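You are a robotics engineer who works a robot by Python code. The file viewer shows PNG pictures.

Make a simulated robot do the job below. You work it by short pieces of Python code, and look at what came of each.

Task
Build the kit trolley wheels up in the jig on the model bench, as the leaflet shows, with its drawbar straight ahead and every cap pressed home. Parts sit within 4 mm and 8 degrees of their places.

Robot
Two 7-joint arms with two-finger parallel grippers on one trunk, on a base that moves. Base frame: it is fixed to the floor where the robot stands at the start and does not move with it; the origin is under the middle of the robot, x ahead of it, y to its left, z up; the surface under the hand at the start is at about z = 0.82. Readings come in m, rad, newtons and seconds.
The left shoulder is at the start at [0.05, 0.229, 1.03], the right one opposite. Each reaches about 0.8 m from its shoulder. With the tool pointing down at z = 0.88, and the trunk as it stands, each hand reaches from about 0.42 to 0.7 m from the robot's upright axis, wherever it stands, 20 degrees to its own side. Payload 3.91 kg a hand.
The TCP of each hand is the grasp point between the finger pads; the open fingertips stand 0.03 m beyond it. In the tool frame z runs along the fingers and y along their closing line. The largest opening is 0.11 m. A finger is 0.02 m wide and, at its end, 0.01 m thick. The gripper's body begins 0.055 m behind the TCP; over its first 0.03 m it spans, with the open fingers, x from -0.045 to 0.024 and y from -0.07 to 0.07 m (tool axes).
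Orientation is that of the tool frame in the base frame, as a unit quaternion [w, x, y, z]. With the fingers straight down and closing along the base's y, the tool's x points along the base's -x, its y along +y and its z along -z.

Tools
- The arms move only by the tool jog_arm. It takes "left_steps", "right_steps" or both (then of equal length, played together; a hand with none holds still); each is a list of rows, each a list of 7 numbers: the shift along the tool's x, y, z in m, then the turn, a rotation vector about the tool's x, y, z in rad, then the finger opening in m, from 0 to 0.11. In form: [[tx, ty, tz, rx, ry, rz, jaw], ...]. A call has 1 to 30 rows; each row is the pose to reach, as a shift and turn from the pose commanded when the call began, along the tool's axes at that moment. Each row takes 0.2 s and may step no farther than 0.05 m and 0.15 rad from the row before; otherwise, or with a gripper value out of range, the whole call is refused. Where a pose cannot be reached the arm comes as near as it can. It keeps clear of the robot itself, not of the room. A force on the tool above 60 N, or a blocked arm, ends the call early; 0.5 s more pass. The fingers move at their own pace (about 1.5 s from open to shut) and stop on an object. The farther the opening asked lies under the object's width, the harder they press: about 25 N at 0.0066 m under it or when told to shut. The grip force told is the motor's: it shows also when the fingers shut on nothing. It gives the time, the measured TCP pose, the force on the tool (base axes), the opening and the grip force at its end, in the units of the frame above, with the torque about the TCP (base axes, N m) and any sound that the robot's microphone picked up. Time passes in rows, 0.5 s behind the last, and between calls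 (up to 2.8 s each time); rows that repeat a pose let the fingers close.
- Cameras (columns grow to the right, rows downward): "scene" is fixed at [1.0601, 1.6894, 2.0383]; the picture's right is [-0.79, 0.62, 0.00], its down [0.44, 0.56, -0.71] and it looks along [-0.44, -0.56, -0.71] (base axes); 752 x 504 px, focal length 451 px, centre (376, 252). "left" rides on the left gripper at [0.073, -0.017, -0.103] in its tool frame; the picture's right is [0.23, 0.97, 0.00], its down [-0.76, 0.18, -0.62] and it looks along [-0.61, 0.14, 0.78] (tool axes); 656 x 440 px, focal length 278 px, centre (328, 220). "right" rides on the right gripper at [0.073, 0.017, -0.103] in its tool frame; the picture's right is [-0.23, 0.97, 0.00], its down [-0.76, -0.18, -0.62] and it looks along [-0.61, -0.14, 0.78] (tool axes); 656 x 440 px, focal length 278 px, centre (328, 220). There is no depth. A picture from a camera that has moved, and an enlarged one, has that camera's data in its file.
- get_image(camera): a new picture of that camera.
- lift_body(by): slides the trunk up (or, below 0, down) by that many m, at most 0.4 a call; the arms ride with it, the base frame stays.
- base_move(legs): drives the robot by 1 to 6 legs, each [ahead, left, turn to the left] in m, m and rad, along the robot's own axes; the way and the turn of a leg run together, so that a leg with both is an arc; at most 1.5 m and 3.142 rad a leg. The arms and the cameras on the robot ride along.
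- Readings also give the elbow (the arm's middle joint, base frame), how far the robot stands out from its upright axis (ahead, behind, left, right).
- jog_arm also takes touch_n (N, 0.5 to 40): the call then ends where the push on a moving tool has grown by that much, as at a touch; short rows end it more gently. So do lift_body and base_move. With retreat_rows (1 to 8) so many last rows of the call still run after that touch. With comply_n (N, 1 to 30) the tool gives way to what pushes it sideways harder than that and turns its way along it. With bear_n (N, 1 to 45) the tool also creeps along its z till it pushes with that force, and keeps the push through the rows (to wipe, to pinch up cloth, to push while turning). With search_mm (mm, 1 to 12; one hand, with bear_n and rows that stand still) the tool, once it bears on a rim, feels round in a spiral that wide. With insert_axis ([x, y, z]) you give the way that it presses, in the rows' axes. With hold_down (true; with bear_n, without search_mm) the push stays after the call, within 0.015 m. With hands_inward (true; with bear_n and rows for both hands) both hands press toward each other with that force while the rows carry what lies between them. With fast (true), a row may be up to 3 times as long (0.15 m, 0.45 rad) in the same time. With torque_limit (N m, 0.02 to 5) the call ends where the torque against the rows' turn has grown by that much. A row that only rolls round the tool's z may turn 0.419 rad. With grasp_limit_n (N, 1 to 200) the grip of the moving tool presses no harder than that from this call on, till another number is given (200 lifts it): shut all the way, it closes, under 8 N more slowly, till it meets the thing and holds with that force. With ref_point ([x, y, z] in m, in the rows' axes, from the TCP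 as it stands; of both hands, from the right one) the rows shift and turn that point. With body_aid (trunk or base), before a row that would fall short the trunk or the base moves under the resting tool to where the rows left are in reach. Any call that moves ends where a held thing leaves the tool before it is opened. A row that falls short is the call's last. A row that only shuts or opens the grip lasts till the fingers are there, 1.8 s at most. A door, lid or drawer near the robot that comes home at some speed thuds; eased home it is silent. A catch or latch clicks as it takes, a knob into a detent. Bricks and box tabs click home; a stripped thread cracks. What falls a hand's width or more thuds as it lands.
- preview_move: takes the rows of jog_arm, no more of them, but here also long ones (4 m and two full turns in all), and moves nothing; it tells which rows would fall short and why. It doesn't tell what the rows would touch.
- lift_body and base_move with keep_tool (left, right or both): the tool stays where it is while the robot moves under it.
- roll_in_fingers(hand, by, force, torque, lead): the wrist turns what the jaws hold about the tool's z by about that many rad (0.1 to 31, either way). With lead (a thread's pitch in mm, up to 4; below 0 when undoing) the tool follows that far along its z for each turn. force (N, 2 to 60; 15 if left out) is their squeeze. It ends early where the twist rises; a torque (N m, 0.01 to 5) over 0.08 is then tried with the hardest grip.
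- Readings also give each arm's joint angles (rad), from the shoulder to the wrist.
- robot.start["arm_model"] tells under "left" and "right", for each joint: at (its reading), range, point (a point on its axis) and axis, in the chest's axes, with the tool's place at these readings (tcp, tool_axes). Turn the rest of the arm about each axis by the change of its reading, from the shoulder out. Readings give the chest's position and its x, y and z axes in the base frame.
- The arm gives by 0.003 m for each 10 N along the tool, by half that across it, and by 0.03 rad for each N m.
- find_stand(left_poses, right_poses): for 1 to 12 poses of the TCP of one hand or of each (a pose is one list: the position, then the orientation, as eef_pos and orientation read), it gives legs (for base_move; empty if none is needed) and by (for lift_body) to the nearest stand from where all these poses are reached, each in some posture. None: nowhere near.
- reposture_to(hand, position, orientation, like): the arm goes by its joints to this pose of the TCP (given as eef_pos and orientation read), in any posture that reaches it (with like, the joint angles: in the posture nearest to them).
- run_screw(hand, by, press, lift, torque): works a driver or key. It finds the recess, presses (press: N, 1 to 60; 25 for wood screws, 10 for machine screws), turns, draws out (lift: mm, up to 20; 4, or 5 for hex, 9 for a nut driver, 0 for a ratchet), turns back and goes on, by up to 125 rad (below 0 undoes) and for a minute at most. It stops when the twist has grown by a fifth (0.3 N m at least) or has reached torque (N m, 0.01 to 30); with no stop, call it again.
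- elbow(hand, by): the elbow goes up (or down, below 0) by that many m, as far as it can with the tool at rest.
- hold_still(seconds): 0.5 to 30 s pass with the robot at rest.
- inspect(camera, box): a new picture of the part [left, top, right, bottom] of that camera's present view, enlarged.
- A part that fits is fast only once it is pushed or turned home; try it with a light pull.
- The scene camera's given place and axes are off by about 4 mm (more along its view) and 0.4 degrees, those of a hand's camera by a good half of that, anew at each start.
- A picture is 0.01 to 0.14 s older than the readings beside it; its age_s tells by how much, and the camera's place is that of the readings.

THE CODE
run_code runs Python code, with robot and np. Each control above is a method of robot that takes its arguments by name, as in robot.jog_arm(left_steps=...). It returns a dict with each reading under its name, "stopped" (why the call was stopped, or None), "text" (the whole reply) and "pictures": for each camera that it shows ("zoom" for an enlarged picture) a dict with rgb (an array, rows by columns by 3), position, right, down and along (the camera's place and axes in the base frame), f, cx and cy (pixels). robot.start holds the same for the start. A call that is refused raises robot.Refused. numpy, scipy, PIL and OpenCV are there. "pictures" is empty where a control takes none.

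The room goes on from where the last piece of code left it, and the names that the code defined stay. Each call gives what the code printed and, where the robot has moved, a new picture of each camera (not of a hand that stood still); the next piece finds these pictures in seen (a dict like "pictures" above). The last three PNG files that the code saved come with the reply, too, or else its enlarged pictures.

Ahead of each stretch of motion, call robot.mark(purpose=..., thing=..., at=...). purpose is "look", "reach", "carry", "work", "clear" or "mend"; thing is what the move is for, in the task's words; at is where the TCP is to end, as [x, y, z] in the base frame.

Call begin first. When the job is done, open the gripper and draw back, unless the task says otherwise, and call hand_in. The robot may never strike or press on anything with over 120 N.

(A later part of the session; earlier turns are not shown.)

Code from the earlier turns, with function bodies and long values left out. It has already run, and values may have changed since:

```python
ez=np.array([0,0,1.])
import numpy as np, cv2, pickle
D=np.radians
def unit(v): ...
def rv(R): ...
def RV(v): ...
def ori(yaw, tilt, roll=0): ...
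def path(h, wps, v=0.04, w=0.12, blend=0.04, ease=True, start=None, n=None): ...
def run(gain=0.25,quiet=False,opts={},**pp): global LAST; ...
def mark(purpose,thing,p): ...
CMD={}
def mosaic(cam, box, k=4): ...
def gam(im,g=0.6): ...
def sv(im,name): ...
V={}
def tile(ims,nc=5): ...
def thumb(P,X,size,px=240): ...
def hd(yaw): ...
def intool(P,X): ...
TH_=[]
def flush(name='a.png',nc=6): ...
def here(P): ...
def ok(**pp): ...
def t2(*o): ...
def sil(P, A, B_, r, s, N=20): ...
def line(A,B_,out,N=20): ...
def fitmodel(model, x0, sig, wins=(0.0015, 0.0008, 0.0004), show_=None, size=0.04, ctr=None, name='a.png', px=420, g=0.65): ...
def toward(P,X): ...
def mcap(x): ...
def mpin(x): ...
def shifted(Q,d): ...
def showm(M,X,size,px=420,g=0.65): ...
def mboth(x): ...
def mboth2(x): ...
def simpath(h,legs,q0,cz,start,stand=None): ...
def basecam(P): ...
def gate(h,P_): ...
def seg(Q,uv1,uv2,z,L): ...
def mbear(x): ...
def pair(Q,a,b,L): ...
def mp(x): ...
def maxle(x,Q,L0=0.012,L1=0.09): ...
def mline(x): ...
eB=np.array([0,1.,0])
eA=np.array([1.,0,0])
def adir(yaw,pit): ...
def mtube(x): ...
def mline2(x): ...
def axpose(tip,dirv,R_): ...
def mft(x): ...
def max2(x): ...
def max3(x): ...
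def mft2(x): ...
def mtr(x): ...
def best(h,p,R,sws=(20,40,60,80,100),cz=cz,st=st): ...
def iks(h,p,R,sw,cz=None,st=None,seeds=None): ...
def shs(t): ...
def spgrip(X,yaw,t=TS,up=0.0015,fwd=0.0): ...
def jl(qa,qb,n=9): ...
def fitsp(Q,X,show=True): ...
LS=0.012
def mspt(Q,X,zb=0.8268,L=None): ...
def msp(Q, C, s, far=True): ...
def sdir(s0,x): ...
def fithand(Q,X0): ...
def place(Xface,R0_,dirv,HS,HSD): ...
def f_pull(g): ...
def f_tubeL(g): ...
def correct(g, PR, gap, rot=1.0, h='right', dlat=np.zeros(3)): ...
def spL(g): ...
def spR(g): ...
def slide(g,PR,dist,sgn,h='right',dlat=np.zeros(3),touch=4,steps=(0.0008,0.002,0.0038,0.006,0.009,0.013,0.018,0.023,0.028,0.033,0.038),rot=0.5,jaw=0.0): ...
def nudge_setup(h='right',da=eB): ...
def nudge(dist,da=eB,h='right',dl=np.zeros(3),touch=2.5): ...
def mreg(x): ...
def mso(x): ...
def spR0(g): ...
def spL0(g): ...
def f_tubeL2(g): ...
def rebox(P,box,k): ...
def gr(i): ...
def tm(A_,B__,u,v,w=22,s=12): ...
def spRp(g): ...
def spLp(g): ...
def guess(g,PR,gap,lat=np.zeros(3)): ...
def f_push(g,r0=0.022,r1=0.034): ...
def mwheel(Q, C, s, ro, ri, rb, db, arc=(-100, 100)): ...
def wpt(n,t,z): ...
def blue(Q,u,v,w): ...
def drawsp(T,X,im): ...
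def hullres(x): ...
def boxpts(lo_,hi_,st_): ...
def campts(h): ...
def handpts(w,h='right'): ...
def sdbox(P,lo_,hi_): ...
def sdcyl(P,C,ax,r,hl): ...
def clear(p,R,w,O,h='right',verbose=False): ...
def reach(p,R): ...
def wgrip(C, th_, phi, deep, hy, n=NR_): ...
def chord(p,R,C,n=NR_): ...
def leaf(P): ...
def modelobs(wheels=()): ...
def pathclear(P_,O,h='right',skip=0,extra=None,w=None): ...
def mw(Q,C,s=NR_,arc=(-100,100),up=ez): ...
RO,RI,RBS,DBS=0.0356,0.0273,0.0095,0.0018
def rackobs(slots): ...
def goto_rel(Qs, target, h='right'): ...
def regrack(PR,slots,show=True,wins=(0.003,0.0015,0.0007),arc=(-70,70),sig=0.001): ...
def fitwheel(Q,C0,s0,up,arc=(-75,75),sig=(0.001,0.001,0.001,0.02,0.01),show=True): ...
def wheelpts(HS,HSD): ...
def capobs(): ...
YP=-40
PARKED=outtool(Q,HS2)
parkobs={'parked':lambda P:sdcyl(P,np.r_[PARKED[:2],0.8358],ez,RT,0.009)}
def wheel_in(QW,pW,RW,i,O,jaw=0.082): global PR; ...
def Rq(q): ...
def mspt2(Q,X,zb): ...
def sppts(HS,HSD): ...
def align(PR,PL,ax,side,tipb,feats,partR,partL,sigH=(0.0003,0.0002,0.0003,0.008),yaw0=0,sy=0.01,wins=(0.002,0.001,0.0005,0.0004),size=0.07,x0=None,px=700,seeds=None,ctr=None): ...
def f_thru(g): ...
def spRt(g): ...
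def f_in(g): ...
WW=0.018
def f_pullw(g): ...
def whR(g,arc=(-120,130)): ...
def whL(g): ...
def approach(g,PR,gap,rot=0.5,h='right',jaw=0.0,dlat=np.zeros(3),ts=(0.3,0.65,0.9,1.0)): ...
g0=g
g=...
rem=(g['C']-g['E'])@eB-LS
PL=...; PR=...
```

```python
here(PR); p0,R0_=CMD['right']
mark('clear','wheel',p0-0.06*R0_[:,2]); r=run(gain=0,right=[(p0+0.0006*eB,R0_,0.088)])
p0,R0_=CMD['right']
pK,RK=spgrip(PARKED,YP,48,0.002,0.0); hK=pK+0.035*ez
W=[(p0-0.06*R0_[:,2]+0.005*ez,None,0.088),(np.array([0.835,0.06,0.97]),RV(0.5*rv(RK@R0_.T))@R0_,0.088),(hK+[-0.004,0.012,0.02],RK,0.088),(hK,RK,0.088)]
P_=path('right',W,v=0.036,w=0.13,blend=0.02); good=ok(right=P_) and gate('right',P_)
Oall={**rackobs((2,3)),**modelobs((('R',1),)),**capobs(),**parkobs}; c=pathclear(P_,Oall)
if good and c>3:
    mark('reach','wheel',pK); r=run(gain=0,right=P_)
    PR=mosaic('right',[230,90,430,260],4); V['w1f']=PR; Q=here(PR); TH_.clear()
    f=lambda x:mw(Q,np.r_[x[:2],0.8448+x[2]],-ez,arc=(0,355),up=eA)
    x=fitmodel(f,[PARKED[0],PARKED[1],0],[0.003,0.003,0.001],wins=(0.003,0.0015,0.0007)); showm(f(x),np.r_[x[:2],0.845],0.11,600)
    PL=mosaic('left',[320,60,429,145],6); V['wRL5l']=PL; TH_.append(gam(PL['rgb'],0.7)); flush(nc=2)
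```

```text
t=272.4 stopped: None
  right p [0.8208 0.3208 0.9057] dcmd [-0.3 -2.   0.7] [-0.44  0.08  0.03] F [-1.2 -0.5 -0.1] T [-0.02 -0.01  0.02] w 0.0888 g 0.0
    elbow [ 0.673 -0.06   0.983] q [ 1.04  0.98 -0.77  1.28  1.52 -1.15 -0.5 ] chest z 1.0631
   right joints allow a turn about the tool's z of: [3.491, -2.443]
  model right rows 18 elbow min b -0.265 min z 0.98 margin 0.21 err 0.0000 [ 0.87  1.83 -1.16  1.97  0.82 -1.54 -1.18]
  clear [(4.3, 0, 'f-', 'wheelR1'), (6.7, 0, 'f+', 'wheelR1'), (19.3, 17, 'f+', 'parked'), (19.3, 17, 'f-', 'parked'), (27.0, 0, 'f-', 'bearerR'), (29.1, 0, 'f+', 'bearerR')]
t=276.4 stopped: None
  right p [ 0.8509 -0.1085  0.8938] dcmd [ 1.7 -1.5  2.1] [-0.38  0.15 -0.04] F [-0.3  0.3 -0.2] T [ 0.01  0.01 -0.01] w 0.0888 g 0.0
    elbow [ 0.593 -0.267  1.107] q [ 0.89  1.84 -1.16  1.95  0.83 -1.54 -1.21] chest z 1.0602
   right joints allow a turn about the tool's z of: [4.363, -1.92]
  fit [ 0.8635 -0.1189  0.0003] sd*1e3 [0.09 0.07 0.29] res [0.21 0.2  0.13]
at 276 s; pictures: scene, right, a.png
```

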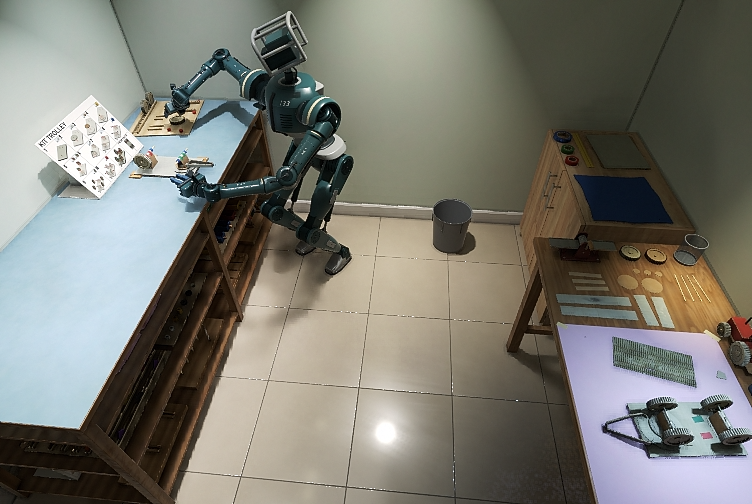

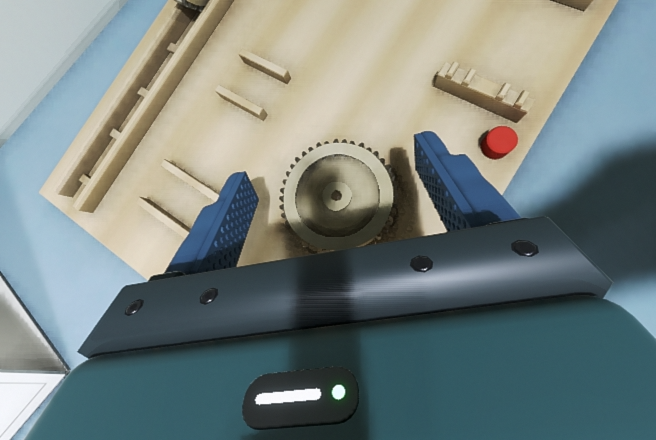

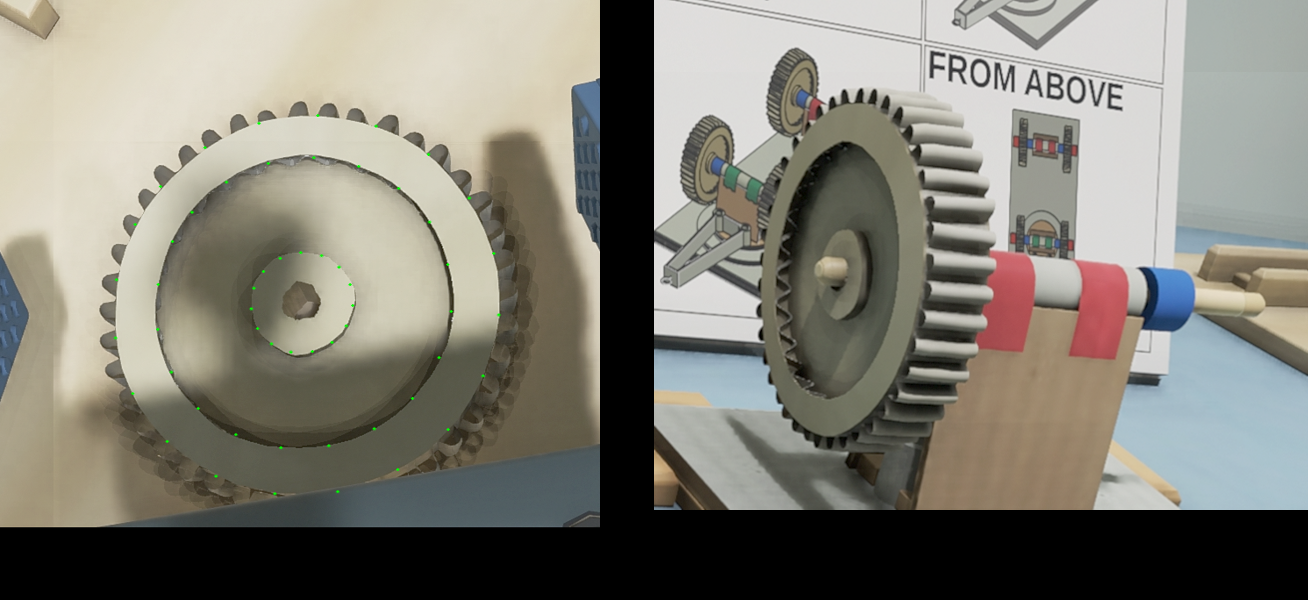

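```python
XK=np.r_[x[:2],0.8268]; pK,RK=spgrip(XK,YP,48,0.0018+x[2],0.0)
P_=path('right',[(pK,RK,0.085)],v=0.012)
r=run(gain=0,opts={'grasp_limit_n':18},right=P_+[(pK,RK,0.085),(pK,RK,0.0)])
PR=mosaic('right',[230,90,430,260],4); V['w1g']=PR; Q=here(PR); TH_.clear()
Cw=np.r_[XK[:2],0.8448]; Cw=Cw-intool(Q,Cw)[1]*Q['tcp'][1][:,1]
HS,HSD=fitwheel(Q,Cw,-ez,hd(YP),arc=(0,355),sig=(0.0015,0.0015,0.001,0.006,0.006)); flush(); print(HS,HSD)
HSD[1]=0; HSD=unit(HSD); WP=wheelpts(HS,HSD)
pf,Rf=place([0.6627+0.002,0.3505+0.015,0.8872],ori(-90,-42),hd(89.5),HS,HSD); p0,R0_=CMD['right']
W=[(p0+0.05*ez,None),(np.array([0.74,0.12,0.985]),RV(0.75*rv(Rf@R0_.T))@R0_),(pf+[0,0.005,0.07],Rf),(pf,Rf)]
P_=path('right',W,v=0.036,w=0.125,blend=0.014); good=ok(right=P_) and gate('right',P_); print(len(P_))
Oall={**rackobs((2,3)),**modelobs((('R',1),)),**capobs()}
pathclear(P_,Oall,extra=WP,w=0.077); print(np.round([p+R@HS for p,R,j in P_],3))
```

```text
t=278.5 stopped: None
  right p [ 0.8488 -0.1061  0.856 ] dcmd [-1.5  1.6 -0.8] [-0.02  0.16 -0.01] F [-0.6 -0.   0. ] T [-0.   -0.01  0.  ] w 0.0761 g 16.5
    elbow [ 0.606 -0.258  1.099] q [ 0.84  1.79 -1.22  1.93  0.78 -1.49 -1.11] chest z 1.0602
   right joints allow a turn about the tool's z of: [4.189, -1.92]
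  fit [ 0.8624 -0.1183  0.8455  0.0002  0.0017] sd*1e3 [0.08 0.07 0.22 5.03 5.35] res [0.17 0.22 0.13]
[ 0.00460468 -0.00016641  0.02147531] [-0.74165924 -0.00332173  0.67076861]
  model right rows 23 elbow min b -0.265 min z 0.98 margin 0.26 err 0.0000 [ 1.08  1.01 -0.98  1.83  1.27 -1.06  0.13]
23
  clear [(8.2, 20, 'part', 'axleF'), (12.4, 0, 'part', 'tray'), (13.1, 0, 'f-', 'tray'), (13.2, 0, 'f+', 'tray'), (14.4, 22, 'part', 'plate'), (19.8, 22, 'cam', 'axleF')]
[[ 0.862 -0.118  0.857]
 [ 0.862 -0.118  0.883]
 [ 0.855 -0.104  0.899]
 [ 0.844 -0.082  0.905]
 [ 0.833 -0.06   0.91 ]
 [ 0.821 -0.038  0.916]
 [ 0.81  -0.015  0.922]
 [ 0.798  0.008  0.928]
 [ 0.787  0.031  0.935]
 [ 0.776  0.054  0.942]
 [ 0.765  0.077  0.949]
 [ 0.754  0.1    0.956]
 [ 0.743  0.125  0.962]
 [ 0.731  0.158  0.962]
 [ 0.72   0.193  0.961]
 [ 0.709  0.228  0.96 ]
 [ 0.698  0.263  0.96 ]
 [ 0.687  0.298  0.959]
 [ 0.676  0.333  0.958]
 [ 0.666  0.365  0.955]
 [ 0.665  0.368  0.924]
 [ 0.665  0.366  0.899]
 [ 0.665  0.366  0.887]]
at 279 s; pictures: scene, right, a.png
```

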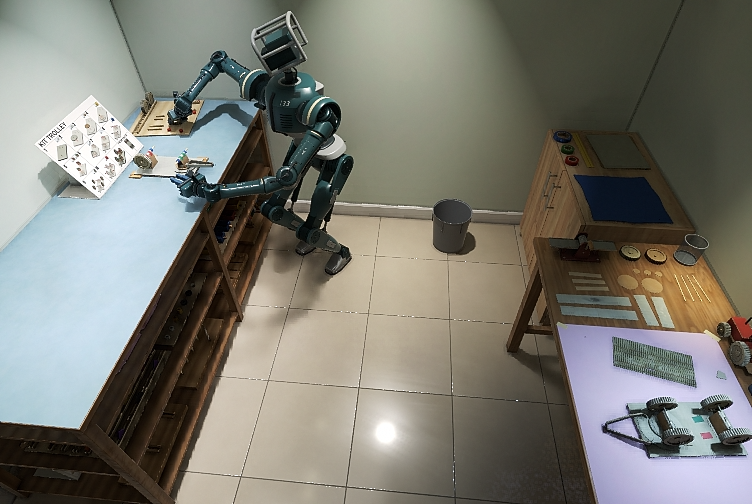

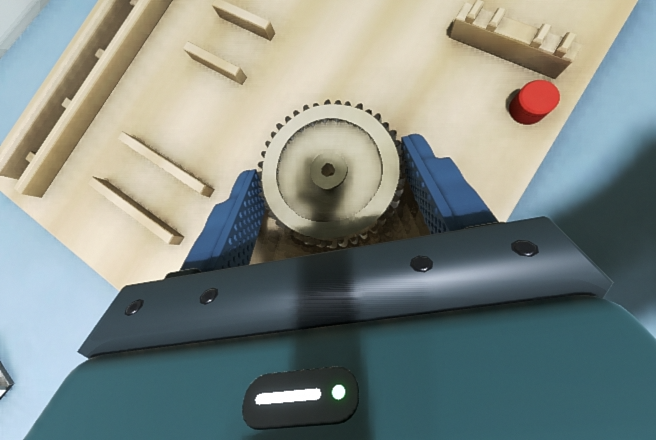

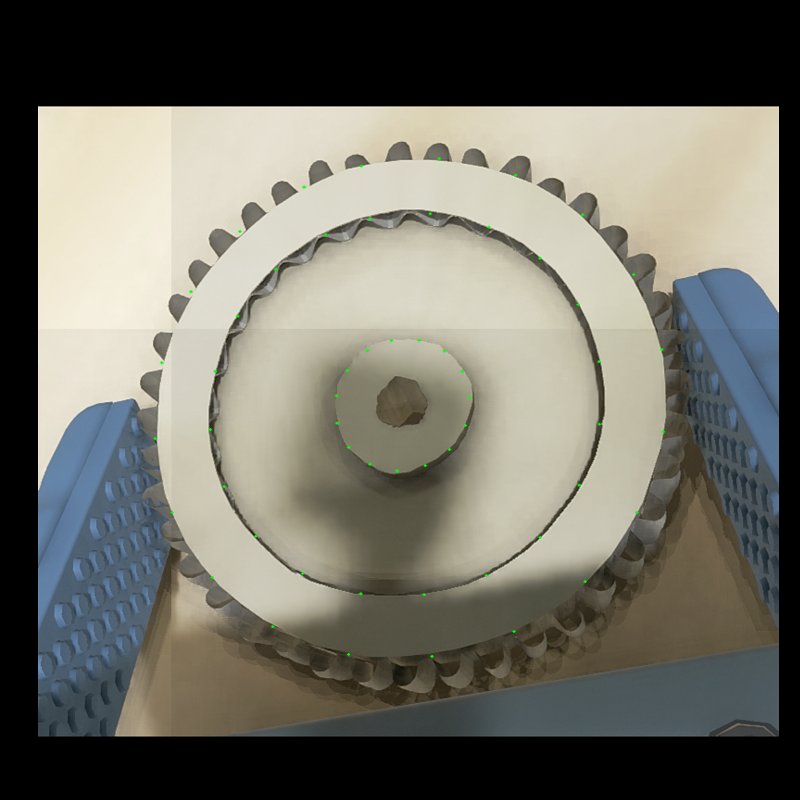

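```python
print(len(P_), pf, CMD['right'][0])
mark('carry','wheel',pf-0.04*eB)
r=run(gain=0,right=P_)
PR=mosaic('right',[230,80,430,260],5)
PL=mosaic('left',[370,115,510,215],6)
```

```text
23 [0.66443751 0.35451196 0.90621614] [ 0.84772116 -0.10611932  0.85652977]
t=283.6 stopped: None
  right p [0.6645 0.3536 0.9061] dcmd [ 0.1 -1.  -0.1] [ 0.02 -0.21  0.02] F [-0.1  0.1  0.1] T [-0.   -0.01  0.  ] w 0.0761 g 16.5
    elbow [ 0.676 -0.067  0.987] q [ 1.08  1.02 -0.98  1.82  1.28 -1.05  0.12] chest z 1.0615
   right joints allow a turn about the tool's z of: [2.967, -3.142]
at 284 s; pictures: scene, right, 1089_zoom.png, 1090_zoom.png, 1091_zoom.png
```

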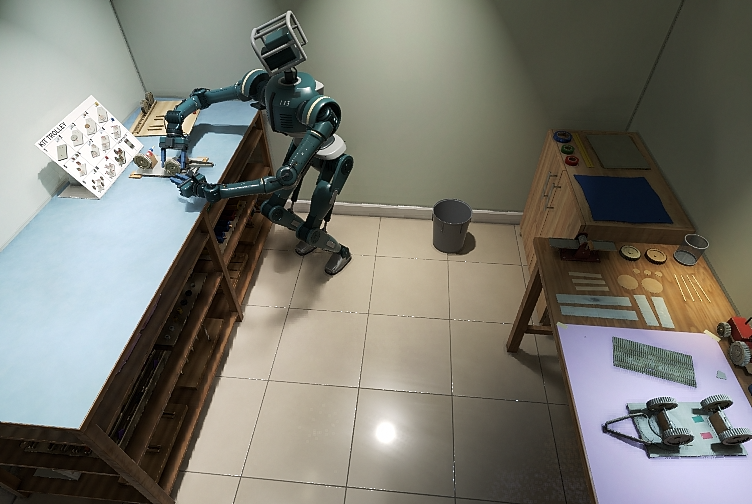

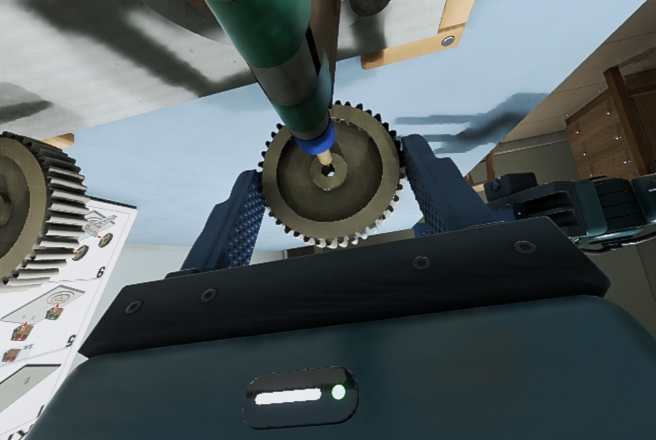

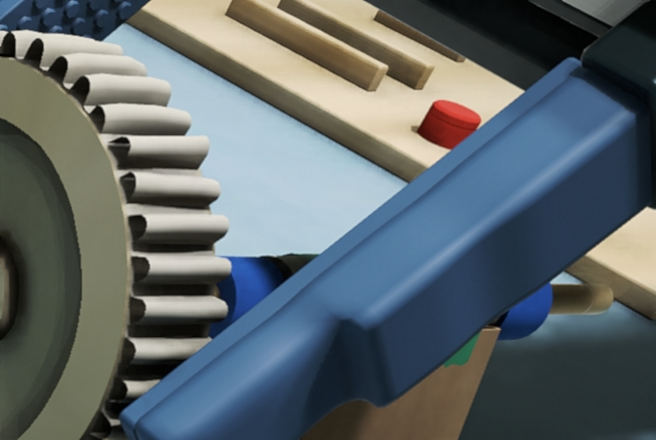

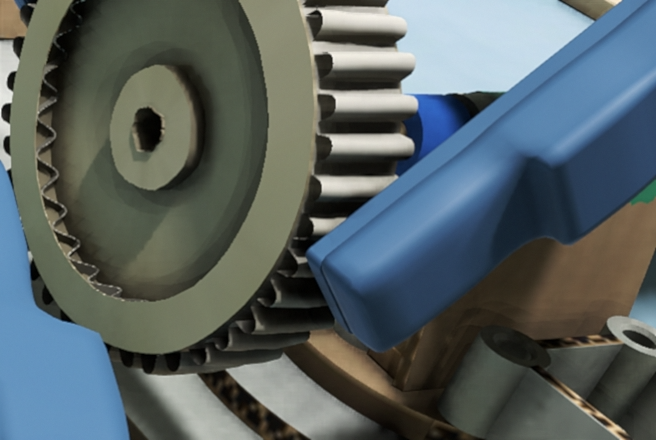

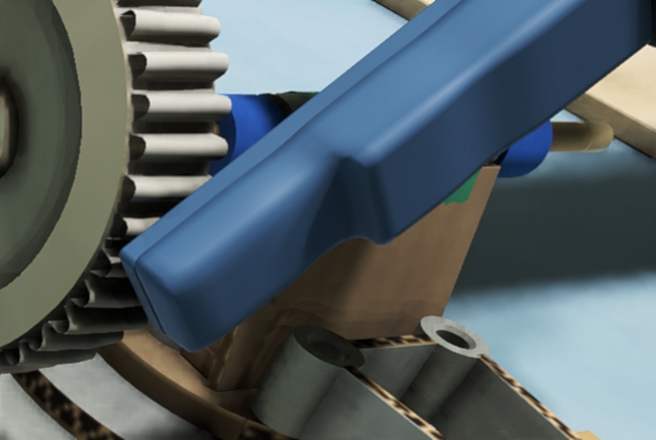

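```python
import inspect as _i
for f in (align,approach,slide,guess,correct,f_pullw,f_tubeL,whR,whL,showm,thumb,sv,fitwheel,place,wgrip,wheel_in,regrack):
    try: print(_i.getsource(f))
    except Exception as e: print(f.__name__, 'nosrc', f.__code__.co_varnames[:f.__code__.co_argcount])
PL=mosaic('left',[360,105,510,210],6)
print(PR.keys(), PR['rgb'].shape, PL['rgb'].shape)
from PIL import Image
Image.fromarray(PR['rgb']).save('pr.png'); Image.fromarray(PL['rgb']).save('pl.png')
```

```text
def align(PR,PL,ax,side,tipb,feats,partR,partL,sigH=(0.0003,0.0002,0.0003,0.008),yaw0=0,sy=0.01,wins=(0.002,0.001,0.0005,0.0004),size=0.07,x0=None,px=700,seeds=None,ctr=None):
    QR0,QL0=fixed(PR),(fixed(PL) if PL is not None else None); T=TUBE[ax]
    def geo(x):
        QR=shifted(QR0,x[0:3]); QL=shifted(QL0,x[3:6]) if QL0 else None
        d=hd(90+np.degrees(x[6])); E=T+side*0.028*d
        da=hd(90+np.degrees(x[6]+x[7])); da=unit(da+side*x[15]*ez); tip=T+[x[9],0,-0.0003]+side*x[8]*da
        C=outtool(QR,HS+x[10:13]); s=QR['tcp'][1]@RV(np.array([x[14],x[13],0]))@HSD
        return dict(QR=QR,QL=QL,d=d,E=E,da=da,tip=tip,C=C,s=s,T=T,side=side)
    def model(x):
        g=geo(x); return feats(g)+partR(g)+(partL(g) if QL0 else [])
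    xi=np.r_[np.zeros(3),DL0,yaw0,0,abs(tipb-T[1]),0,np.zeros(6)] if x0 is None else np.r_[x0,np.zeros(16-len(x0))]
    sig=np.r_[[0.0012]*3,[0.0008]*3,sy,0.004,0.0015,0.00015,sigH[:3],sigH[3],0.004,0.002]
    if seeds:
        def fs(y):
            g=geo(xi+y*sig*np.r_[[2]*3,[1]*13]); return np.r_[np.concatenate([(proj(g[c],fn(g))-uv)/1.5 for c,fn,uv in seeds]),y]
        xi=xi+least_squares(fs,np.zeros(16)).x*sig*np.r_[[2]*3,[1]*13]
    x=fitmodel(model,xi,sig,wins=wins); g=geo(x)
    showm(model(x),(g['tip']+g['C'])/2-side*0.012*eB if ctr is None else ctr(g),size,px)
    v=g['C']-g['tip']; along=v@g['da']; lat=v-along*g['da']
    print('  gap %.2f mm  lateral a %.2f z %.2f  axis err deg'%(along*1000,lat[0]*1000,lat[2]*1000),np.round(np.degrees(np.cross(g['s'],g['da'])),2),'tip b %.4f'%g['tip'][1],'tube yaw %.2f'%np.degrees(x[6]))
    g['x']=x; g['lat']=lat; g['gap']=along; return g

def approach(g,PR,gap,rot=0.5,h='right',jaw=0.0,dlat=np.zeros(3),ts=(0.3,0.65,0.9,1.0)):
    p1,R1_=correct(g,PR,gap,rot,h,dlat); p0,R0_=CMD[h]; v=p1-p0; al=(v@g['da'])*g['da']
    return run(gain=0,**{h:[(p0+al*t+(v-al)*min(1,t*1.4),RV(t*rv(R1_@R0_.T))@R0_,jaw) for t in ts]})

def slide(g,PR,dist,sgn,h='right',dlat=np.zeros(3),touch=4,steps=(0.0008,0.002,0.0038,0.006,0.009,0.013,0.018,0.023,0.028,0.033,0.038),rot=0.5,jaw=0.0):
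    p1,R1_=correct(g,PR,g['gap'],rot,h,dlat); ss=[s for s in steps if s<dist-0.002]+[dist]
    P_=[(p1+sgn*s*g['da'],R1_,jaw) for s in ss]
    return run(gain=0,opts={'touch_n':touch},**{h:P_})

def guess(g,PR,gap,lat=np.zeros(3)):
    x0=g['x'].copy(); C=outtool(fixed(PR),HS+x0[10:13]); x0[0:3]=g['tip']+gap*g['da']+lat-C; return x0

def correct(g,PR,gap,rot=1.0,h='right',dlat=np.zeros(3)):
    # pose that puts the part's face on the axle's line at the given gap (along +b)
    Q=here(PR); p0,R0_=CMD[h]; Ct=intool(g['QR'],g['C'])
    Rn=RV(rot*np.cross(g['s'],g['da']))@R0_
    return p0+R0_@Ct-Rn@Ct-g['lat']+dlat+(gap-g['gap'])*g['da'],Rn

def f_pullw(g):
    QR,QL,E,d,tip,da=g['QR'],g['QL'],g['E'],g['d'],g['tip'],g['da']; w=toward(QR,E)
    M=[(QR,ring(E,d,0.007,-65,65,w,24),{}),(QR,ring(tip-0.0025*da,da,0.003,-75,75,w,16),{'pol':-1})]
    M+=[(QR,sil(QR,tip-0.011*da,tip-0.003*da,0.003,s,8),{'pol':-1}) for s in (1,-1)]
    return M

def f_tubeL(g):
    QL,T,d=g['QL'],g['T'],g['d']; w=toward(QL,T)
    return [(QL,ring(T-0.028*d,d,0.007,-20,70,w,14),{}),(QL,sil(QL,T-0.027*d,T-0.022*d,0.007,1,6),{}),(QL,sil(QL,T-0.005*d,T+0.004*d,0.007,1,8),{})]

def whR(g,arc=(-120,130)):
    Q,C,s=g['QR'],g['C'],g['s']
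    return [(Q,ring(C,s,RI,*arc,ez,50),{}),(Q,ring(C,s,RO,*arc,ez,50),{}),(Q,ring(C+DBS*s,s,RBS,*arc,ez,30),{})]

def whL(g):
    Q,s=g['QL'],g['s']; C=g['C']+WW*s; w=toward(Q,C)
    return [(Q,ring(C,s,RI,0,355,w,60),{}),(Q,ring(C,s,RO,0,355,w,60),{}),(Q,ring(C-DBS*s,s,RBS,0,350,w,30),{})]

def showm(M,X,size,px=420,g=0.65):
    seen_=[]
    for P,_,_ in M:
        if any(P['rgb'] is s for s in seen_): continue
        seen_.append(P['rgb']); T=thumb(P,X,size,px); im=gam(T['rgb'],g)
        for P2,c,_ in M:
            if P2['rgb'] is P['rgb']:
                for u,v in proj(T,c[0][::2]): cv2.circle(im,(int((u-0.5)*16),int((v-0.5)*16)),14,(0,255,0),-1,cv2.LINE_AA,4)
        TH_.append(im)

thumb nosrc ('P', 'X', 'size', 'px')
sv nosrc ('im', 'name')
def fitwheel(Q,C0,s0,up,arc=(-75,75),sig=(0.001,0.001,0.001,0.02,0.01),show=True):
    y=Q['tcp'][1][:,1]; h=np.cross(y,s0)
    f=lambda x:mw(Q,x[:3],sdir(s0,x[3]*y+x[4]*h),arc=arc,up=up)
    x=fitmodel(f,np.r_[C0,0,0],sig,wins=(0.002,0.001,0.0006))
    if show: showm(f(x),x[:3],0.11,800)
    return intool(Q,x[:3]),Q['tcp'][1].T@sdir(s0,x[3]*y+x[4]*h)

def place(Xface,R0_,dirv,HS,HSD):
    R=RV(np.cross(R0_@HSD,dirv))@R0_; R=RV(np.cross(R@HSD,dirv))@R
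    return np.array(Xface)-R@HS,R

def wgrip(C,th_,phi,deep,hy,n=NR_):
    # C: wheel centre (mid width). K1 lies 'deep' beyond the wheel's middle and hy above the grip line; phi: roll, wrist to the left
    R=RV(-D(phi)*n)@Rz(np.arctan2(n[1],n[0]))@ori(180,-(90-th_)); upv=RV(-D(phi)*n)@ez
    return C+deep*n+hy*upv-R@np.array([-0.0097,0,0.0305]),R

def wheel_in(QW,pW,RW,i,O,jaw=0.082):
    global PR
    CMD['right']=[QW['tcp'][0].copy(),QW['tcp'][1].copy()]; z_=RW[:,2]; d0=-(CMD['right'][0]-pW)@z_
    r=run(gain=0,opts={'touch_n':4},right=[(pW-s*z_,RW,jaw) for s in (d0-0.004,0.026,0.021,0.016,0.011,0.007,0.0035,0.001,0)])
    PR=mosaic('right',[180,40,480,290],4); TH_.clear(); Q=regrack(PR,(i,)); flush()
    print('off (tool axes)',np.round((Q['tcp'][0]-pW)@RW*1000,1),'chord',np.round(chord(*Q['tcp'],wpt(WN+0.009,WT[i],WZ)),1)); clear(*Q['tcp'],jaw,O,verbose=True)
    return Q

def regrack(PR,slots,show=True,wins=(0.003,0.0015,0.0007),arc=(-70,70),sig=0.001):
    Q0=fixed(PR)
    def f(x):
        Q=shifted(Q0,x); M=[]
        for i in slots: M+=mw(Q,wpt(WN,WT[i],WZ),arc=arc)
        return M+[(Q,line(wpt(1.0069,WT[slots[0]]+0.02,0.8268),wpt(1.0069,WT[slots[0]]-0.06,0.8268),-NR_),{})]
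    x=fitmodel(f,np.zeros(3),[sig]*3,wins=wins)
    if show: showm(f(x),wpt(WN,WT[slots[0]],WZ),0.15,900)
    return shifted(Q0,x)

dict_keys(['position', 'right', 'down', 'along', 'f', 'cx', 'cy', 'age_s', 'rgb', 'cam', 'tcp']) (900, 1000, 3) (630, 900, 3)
at 284 s; pictures: pr.png, pl.png
```

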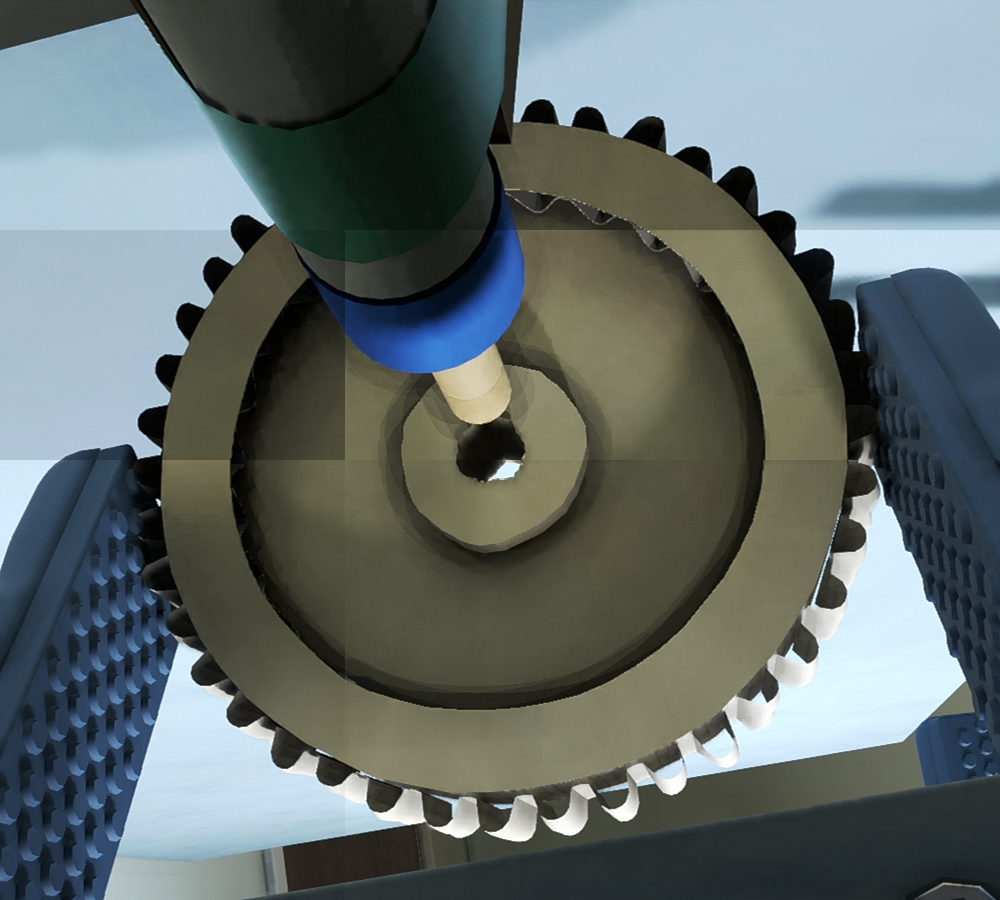

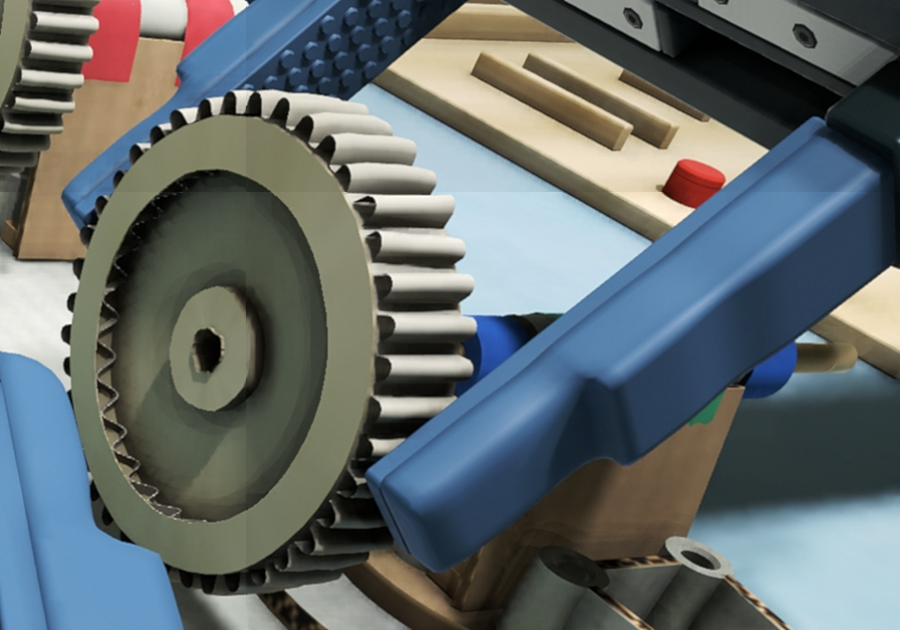

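```python
def f_farL(g):
    QL,da,T,d=g['QL'],g['da'],g['T'],g['d']; far=g['tip']-0.136*da
    M=[(QL,sil(QL,far+0.004*da,far+0.020*da,0.003,s,10),{}) for s in (1,-1)]
    M+=[(QL,sil(QL,T+0.031*d,T+0.040*d,0.007,1,6),{})]
    return M
TH_.clear()
g=align(PR,PL,'F',1,0.3505,lambda g:f_pullw(g)+f_farL(g),whR,whL,sigH=(0.0004,0.0002,0.0004,0.008),yaw0=D(-0.6),sy=0.006,wins=(0.001,0.0007,0.0005),
  seeds=[('QR',lambda g:g['tip']-0.0025*g['da'],np.array([480,394])),('QR',lambda g:g['C']+DBS*g['s'],np.array([492,452])),('QL',lambda g:g['C']+(WW-DBS)*g['s'],np.array([209,348])),('QL',lambda g:g['tip']-0.1335*g['da'],np.array([848,356]))],ctr=lambda g:g['C']-0.03*eB,size=0.16,px=900)
flush()
print(np.round(g['x']*1000,2))
```

```text
fit [-0.0004 -0.0022  0.0005 -0.0011  0.0009  0.0018 -0.0148 -0.0025  0.0671  0.      0.      0.     -0.0002 -0.0017  0.0015  0.0014] sd*1e3 [0.12 0.29 0.13 0.31 0.43 0.18 3.24 2.92 0.35 0.09 0.14 0.05 0.17 3.75 3.26 1.79] res [0.02 0.01 0.01 0.03 0.32 0.19 0.05 0.15 0.17 0.21 0.2  0.18 0.16]
  gap 10.11 mm  lateral a 1.34 z 0.70  axis err deg [-0.12  0.   -0.61] tip b 0.3531 tube yaw -0.85
[ -0.36  -2.21   0.51  -1.13   0.91   1.8  -14.83  -2.47  67.08   0.04   0.03   0.02  -0.17  -1.74   1.47   1.36]
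at 284 s; pictures: a.png
```

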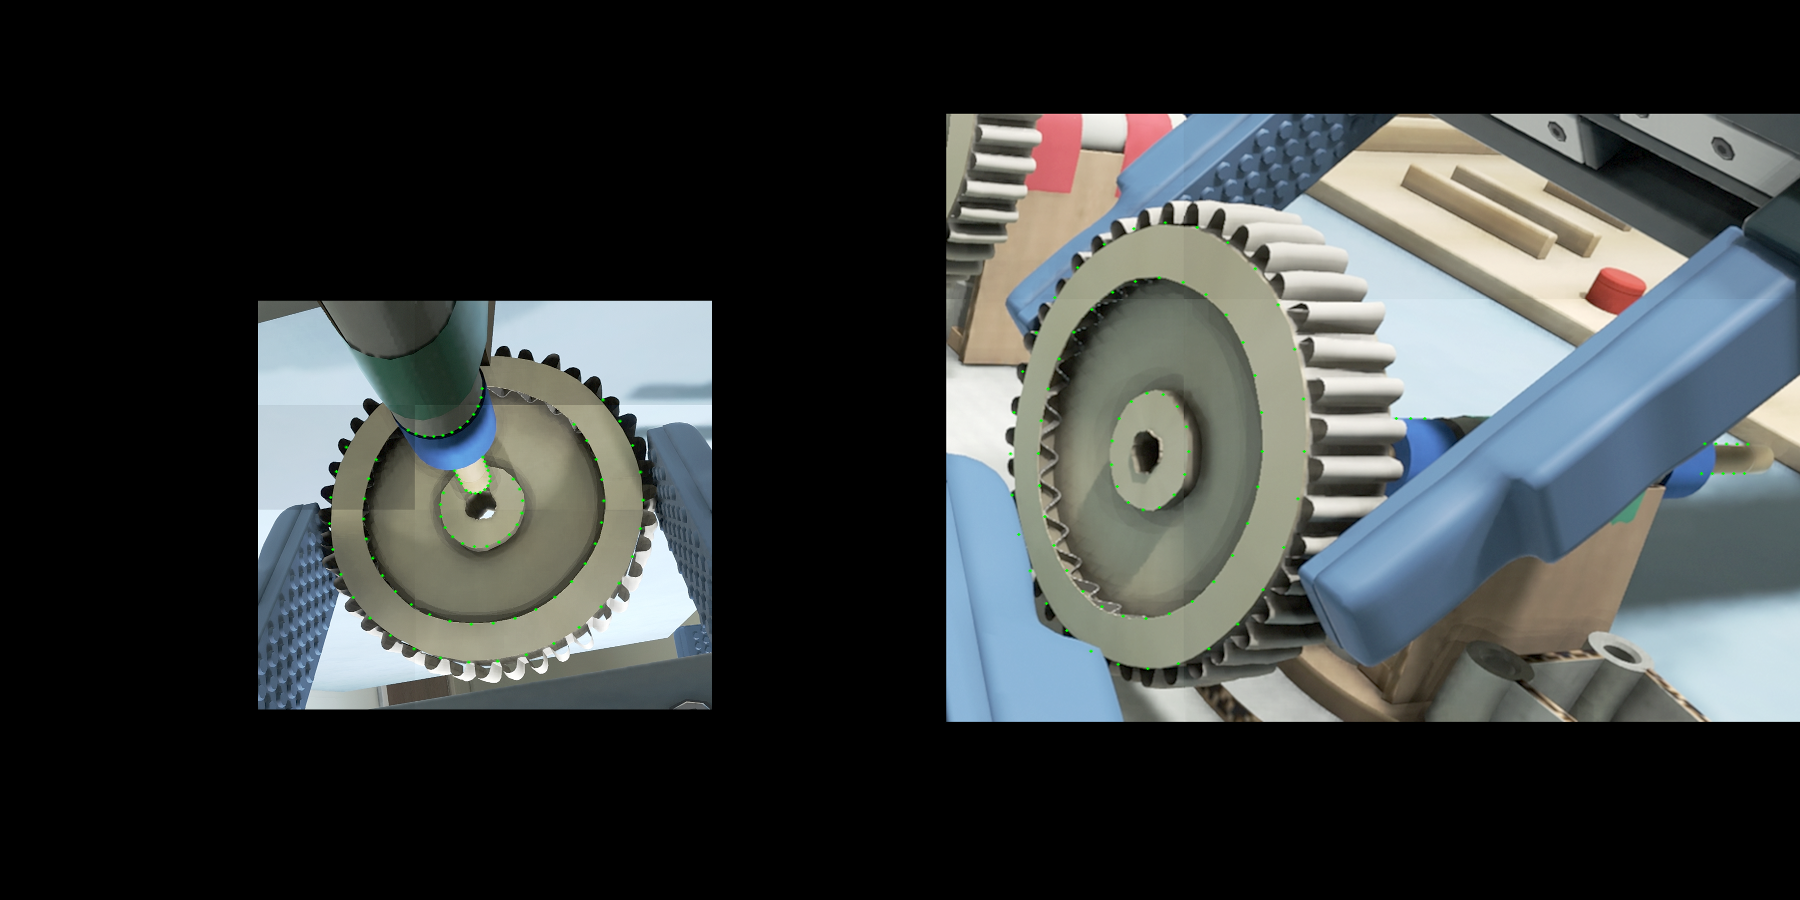

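```python
g0=g
mark('carry','wheel',correct(g,PR,0.002)[0])
r=approach(g,PR,0.002)
PR=mosaic('right',[230,80,430,260],5); PL=mosaic('left',[360,105,510,210],6)
TH_.clear()
g=align(PR,PL,'F',1,0.3505,lambda g:f_pullw(g)+f_farL(g),whR,whL,sigH=(0.0004,0.0002,0.0004,0.008),sy=0.006,wins=(0.001,0.0007,0.0005),x0=guess(g0,PR,0.002),ctr=lambda g:g['C']-0.01*eB,size=0.09,px=900)
flush()
print(np.round(g['x']*1000,2))
```

```text
t=284.6 stopped: None
  right p [0.6626 0.3471 0.9052] dcmd [-1.4  0.7 -0.3] [-0.06  0.07 -0.13] F [ 0.5 -0.1 -0.5] T [-0.01 -0.01  0.  ] w 0.0761 g 16.5
    elbow [ 0.675 -0.076  0.99 ] q [ 1.06  1.04 -0.98  1.86  1.27 -1.04  0.14] chest z 1.0615
   right joints allow a turn about the tool's z of: [2.967, -3.142]
  fit [ 0.0006 -0.0005  0.0003 -0.0011  0.0018  0.0012 -0.0202 -0.0008  0.0665 -0.0001  0.      0.0001 -0.0001  0.0028  0.0026  0.0023] sd*1e3 [0.12 0.33 0.13 0.31 0.46 0.17 3.18 2.9  0.38 0.1  0.14 0.05 0.17 3.82 3.37 1.76] res [0.02 0.02 0.02 0.02 0.23 0.21 0.04 0.16 0.16 0.22 0.14 0.21 0.19]
  gap 3.49 mm  lateral a -0.60 z -2.02  axis err deg [ 0.38 -0.01 -0.35] tip b 0.3525 tube yaw -1.16
[  0.61  -0.5    0.31  -1.11   1.76   1.2  -20.17  -0.84  66.52  -0.14   0.01   0.07  -0.05   2.76   2.58   2.32]
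at 285 s; pictures: scene, right, a.png
```

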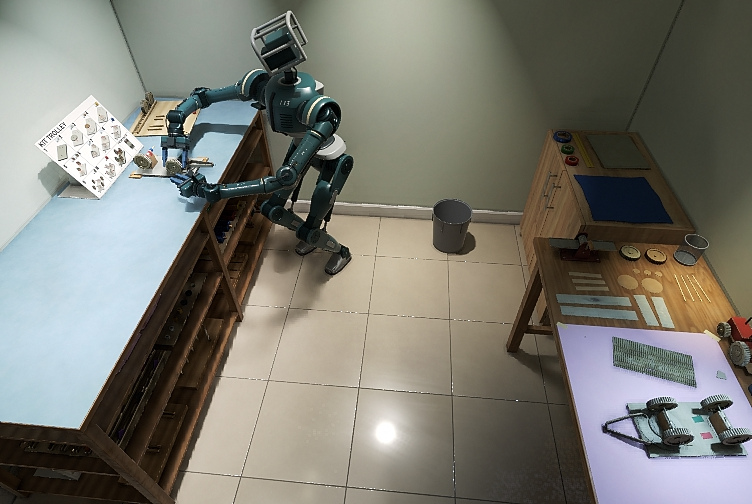

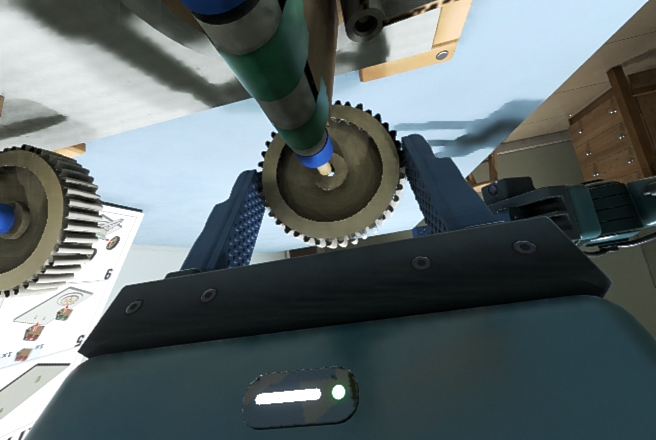

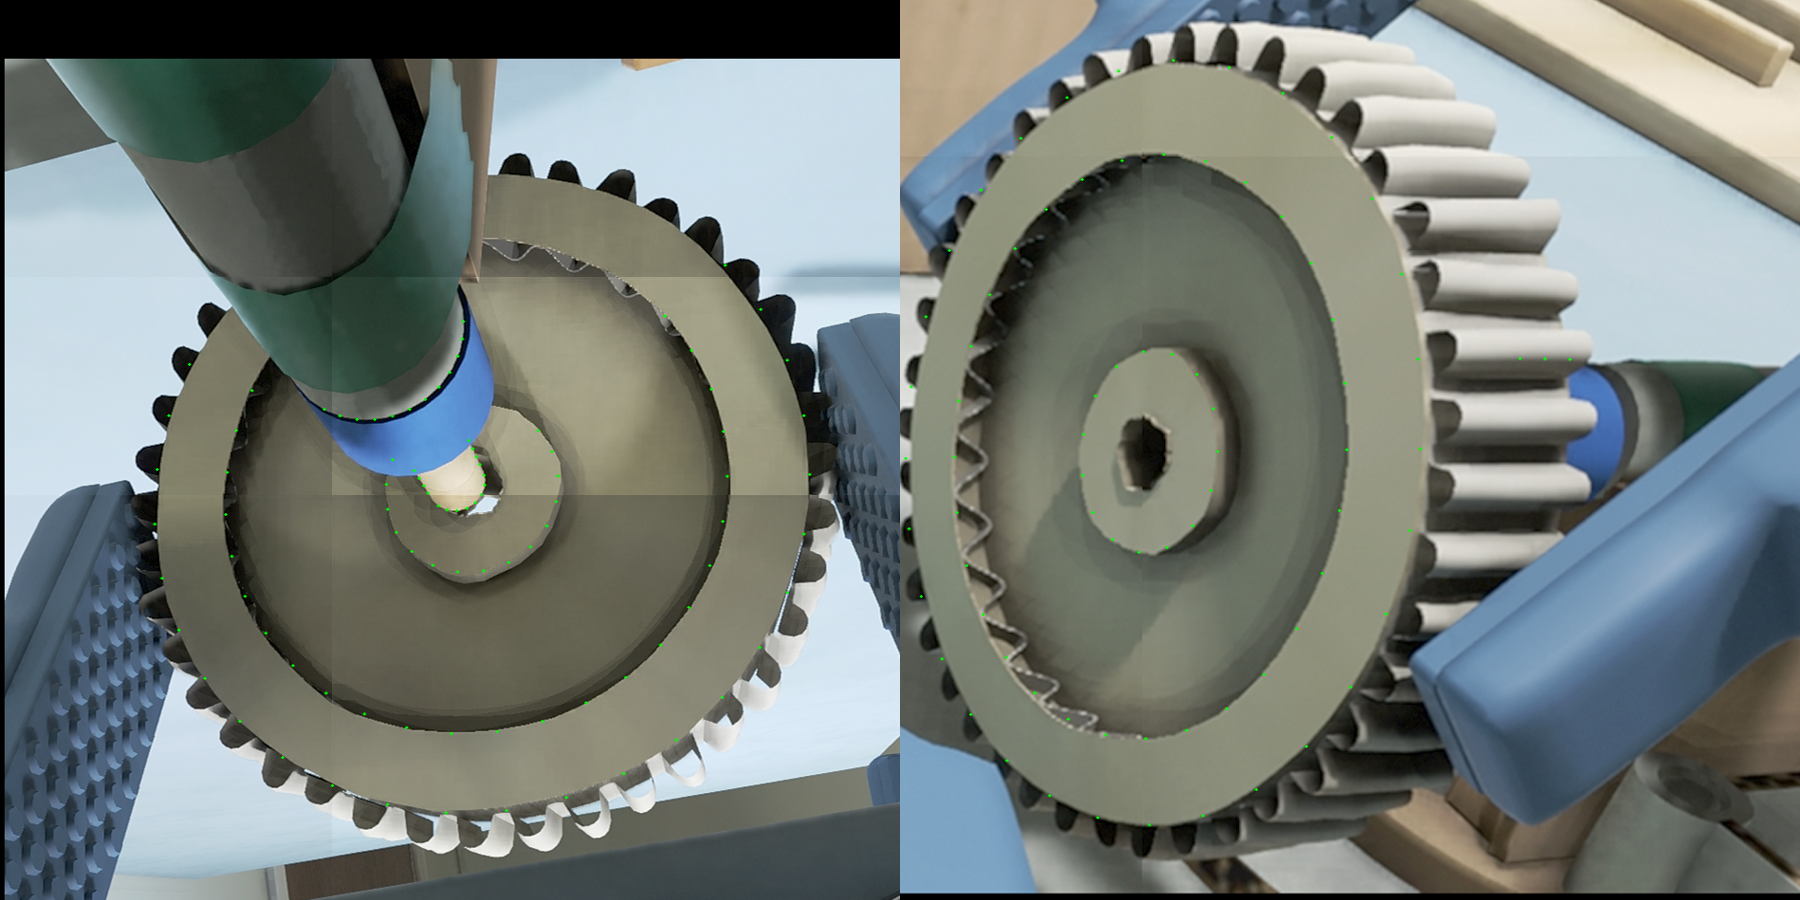

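```python
for G in (g0,g):
    print('tcp',G['QR']['tcp'][0],'C',G['C'],'tip',G['tip'],'s',G['s'],'da',G['da'])
print(PR['tcp'][0], CMD['right'][0], HS, HSD)
print(np.degrees(rv(g['QR']['tcp'][1]@g0['QR']['tcp'][1].T)))
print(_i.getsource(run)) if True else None
```

```text
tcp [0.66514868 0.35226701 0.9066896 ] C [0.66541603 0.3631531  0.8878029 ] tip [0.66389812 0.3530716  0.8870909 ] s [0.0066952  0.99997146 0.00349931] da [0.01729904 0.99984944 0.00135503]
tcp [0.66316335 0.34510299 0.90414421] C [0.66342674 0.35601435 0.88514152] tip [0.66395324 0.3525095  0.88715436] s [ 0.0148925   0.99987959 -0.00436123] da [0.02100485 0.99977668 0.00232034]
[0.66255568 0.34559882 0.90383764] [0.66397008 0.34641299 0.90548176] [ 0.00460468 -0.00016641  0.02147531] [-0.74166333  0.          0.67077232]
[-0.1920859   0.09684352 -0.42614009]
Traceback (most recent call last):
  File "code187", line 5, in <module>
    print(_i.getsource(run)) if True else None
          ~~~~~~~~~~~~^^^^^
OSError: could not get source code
at 285 s; pictures: none, as the robot has not moved
```

```python
g0=g
r=approach(g,PR,0.001)
PR=mosaic('right',[230,80,430,260],5); PL=mosaic('left',[360,105,510,210],6)
print(PR['tcp'][0], CMD['right'][0])
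def f_farL2(g): return f_farL(g)[:2]
TH_.clear()
g=align(PR,PL,'F',1,0.3505,lambda g:f_pullw(g)+f_farL2(g),whR,whL,sigH=(0.0004,0.0002,0.0004,0.008),sy=0.006,wins=(0.001,0.0007,0.0005),x0=guess(g0,PR,0.001),ctr=lambda g:g['C']-0.01*eB,size=0.09,px=900)
flush()
print(np.round(g['x']*1000,2))
```

```text
t=285.6 stopped: None
  right p [0.6641 0.3433 0.9071] dcmd [1.  0.3 1.3] [-0.13 -0.13  0.17] F [ 0.3 -0.9  0.1] T [-0.03 -0.03  0.01] w 0.0761 g 16.0
    elbow [ 0.672 -0.079  0.989] q [ 1.06  1.05 -0.98  1.87  1.28 -1.05  0.14] chest z 1.0615
   right joints allow a turn about the tool's z of: [4.014, -3.142]
[0.66279074 0.34411084 0.90560049] [0.66306854 0.34303119 0.90581623]
  fit [ 0.0006 -0.0018  0.0013 -0.0012  0.0019  0.0015 -0.0208 -0.001   0.0666 -0.0001 -0.      0.0001 -0.0001  0.0023  0.0033  0.0021] sd*1e3 [0.16 0.43 0.19 0.33 0.52 0.26 3.97 2.96 0.38 0.11 0.14 0.05 0.17 3.67 3.29 1.77] res [0.02 0.01 0.01 0.02 0.25 0.12 0.18 0.15 0.25 0.11 0.23 0.22]
  gap 0.64 mm  lateral a -0.33 z 0.80  axis err deg [ 0.33 -0.01 -0.35] tip b 0.3526 tube yaw -1.19
[  0.6   -1.82   1.28  -1.21   1.87   1.47 -20.83  -1.03  66.61  -0.14  -0.04   0.05  -0.08   2.34   3.32   2.15]
at 286 s; pictures: scene, a.png
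```

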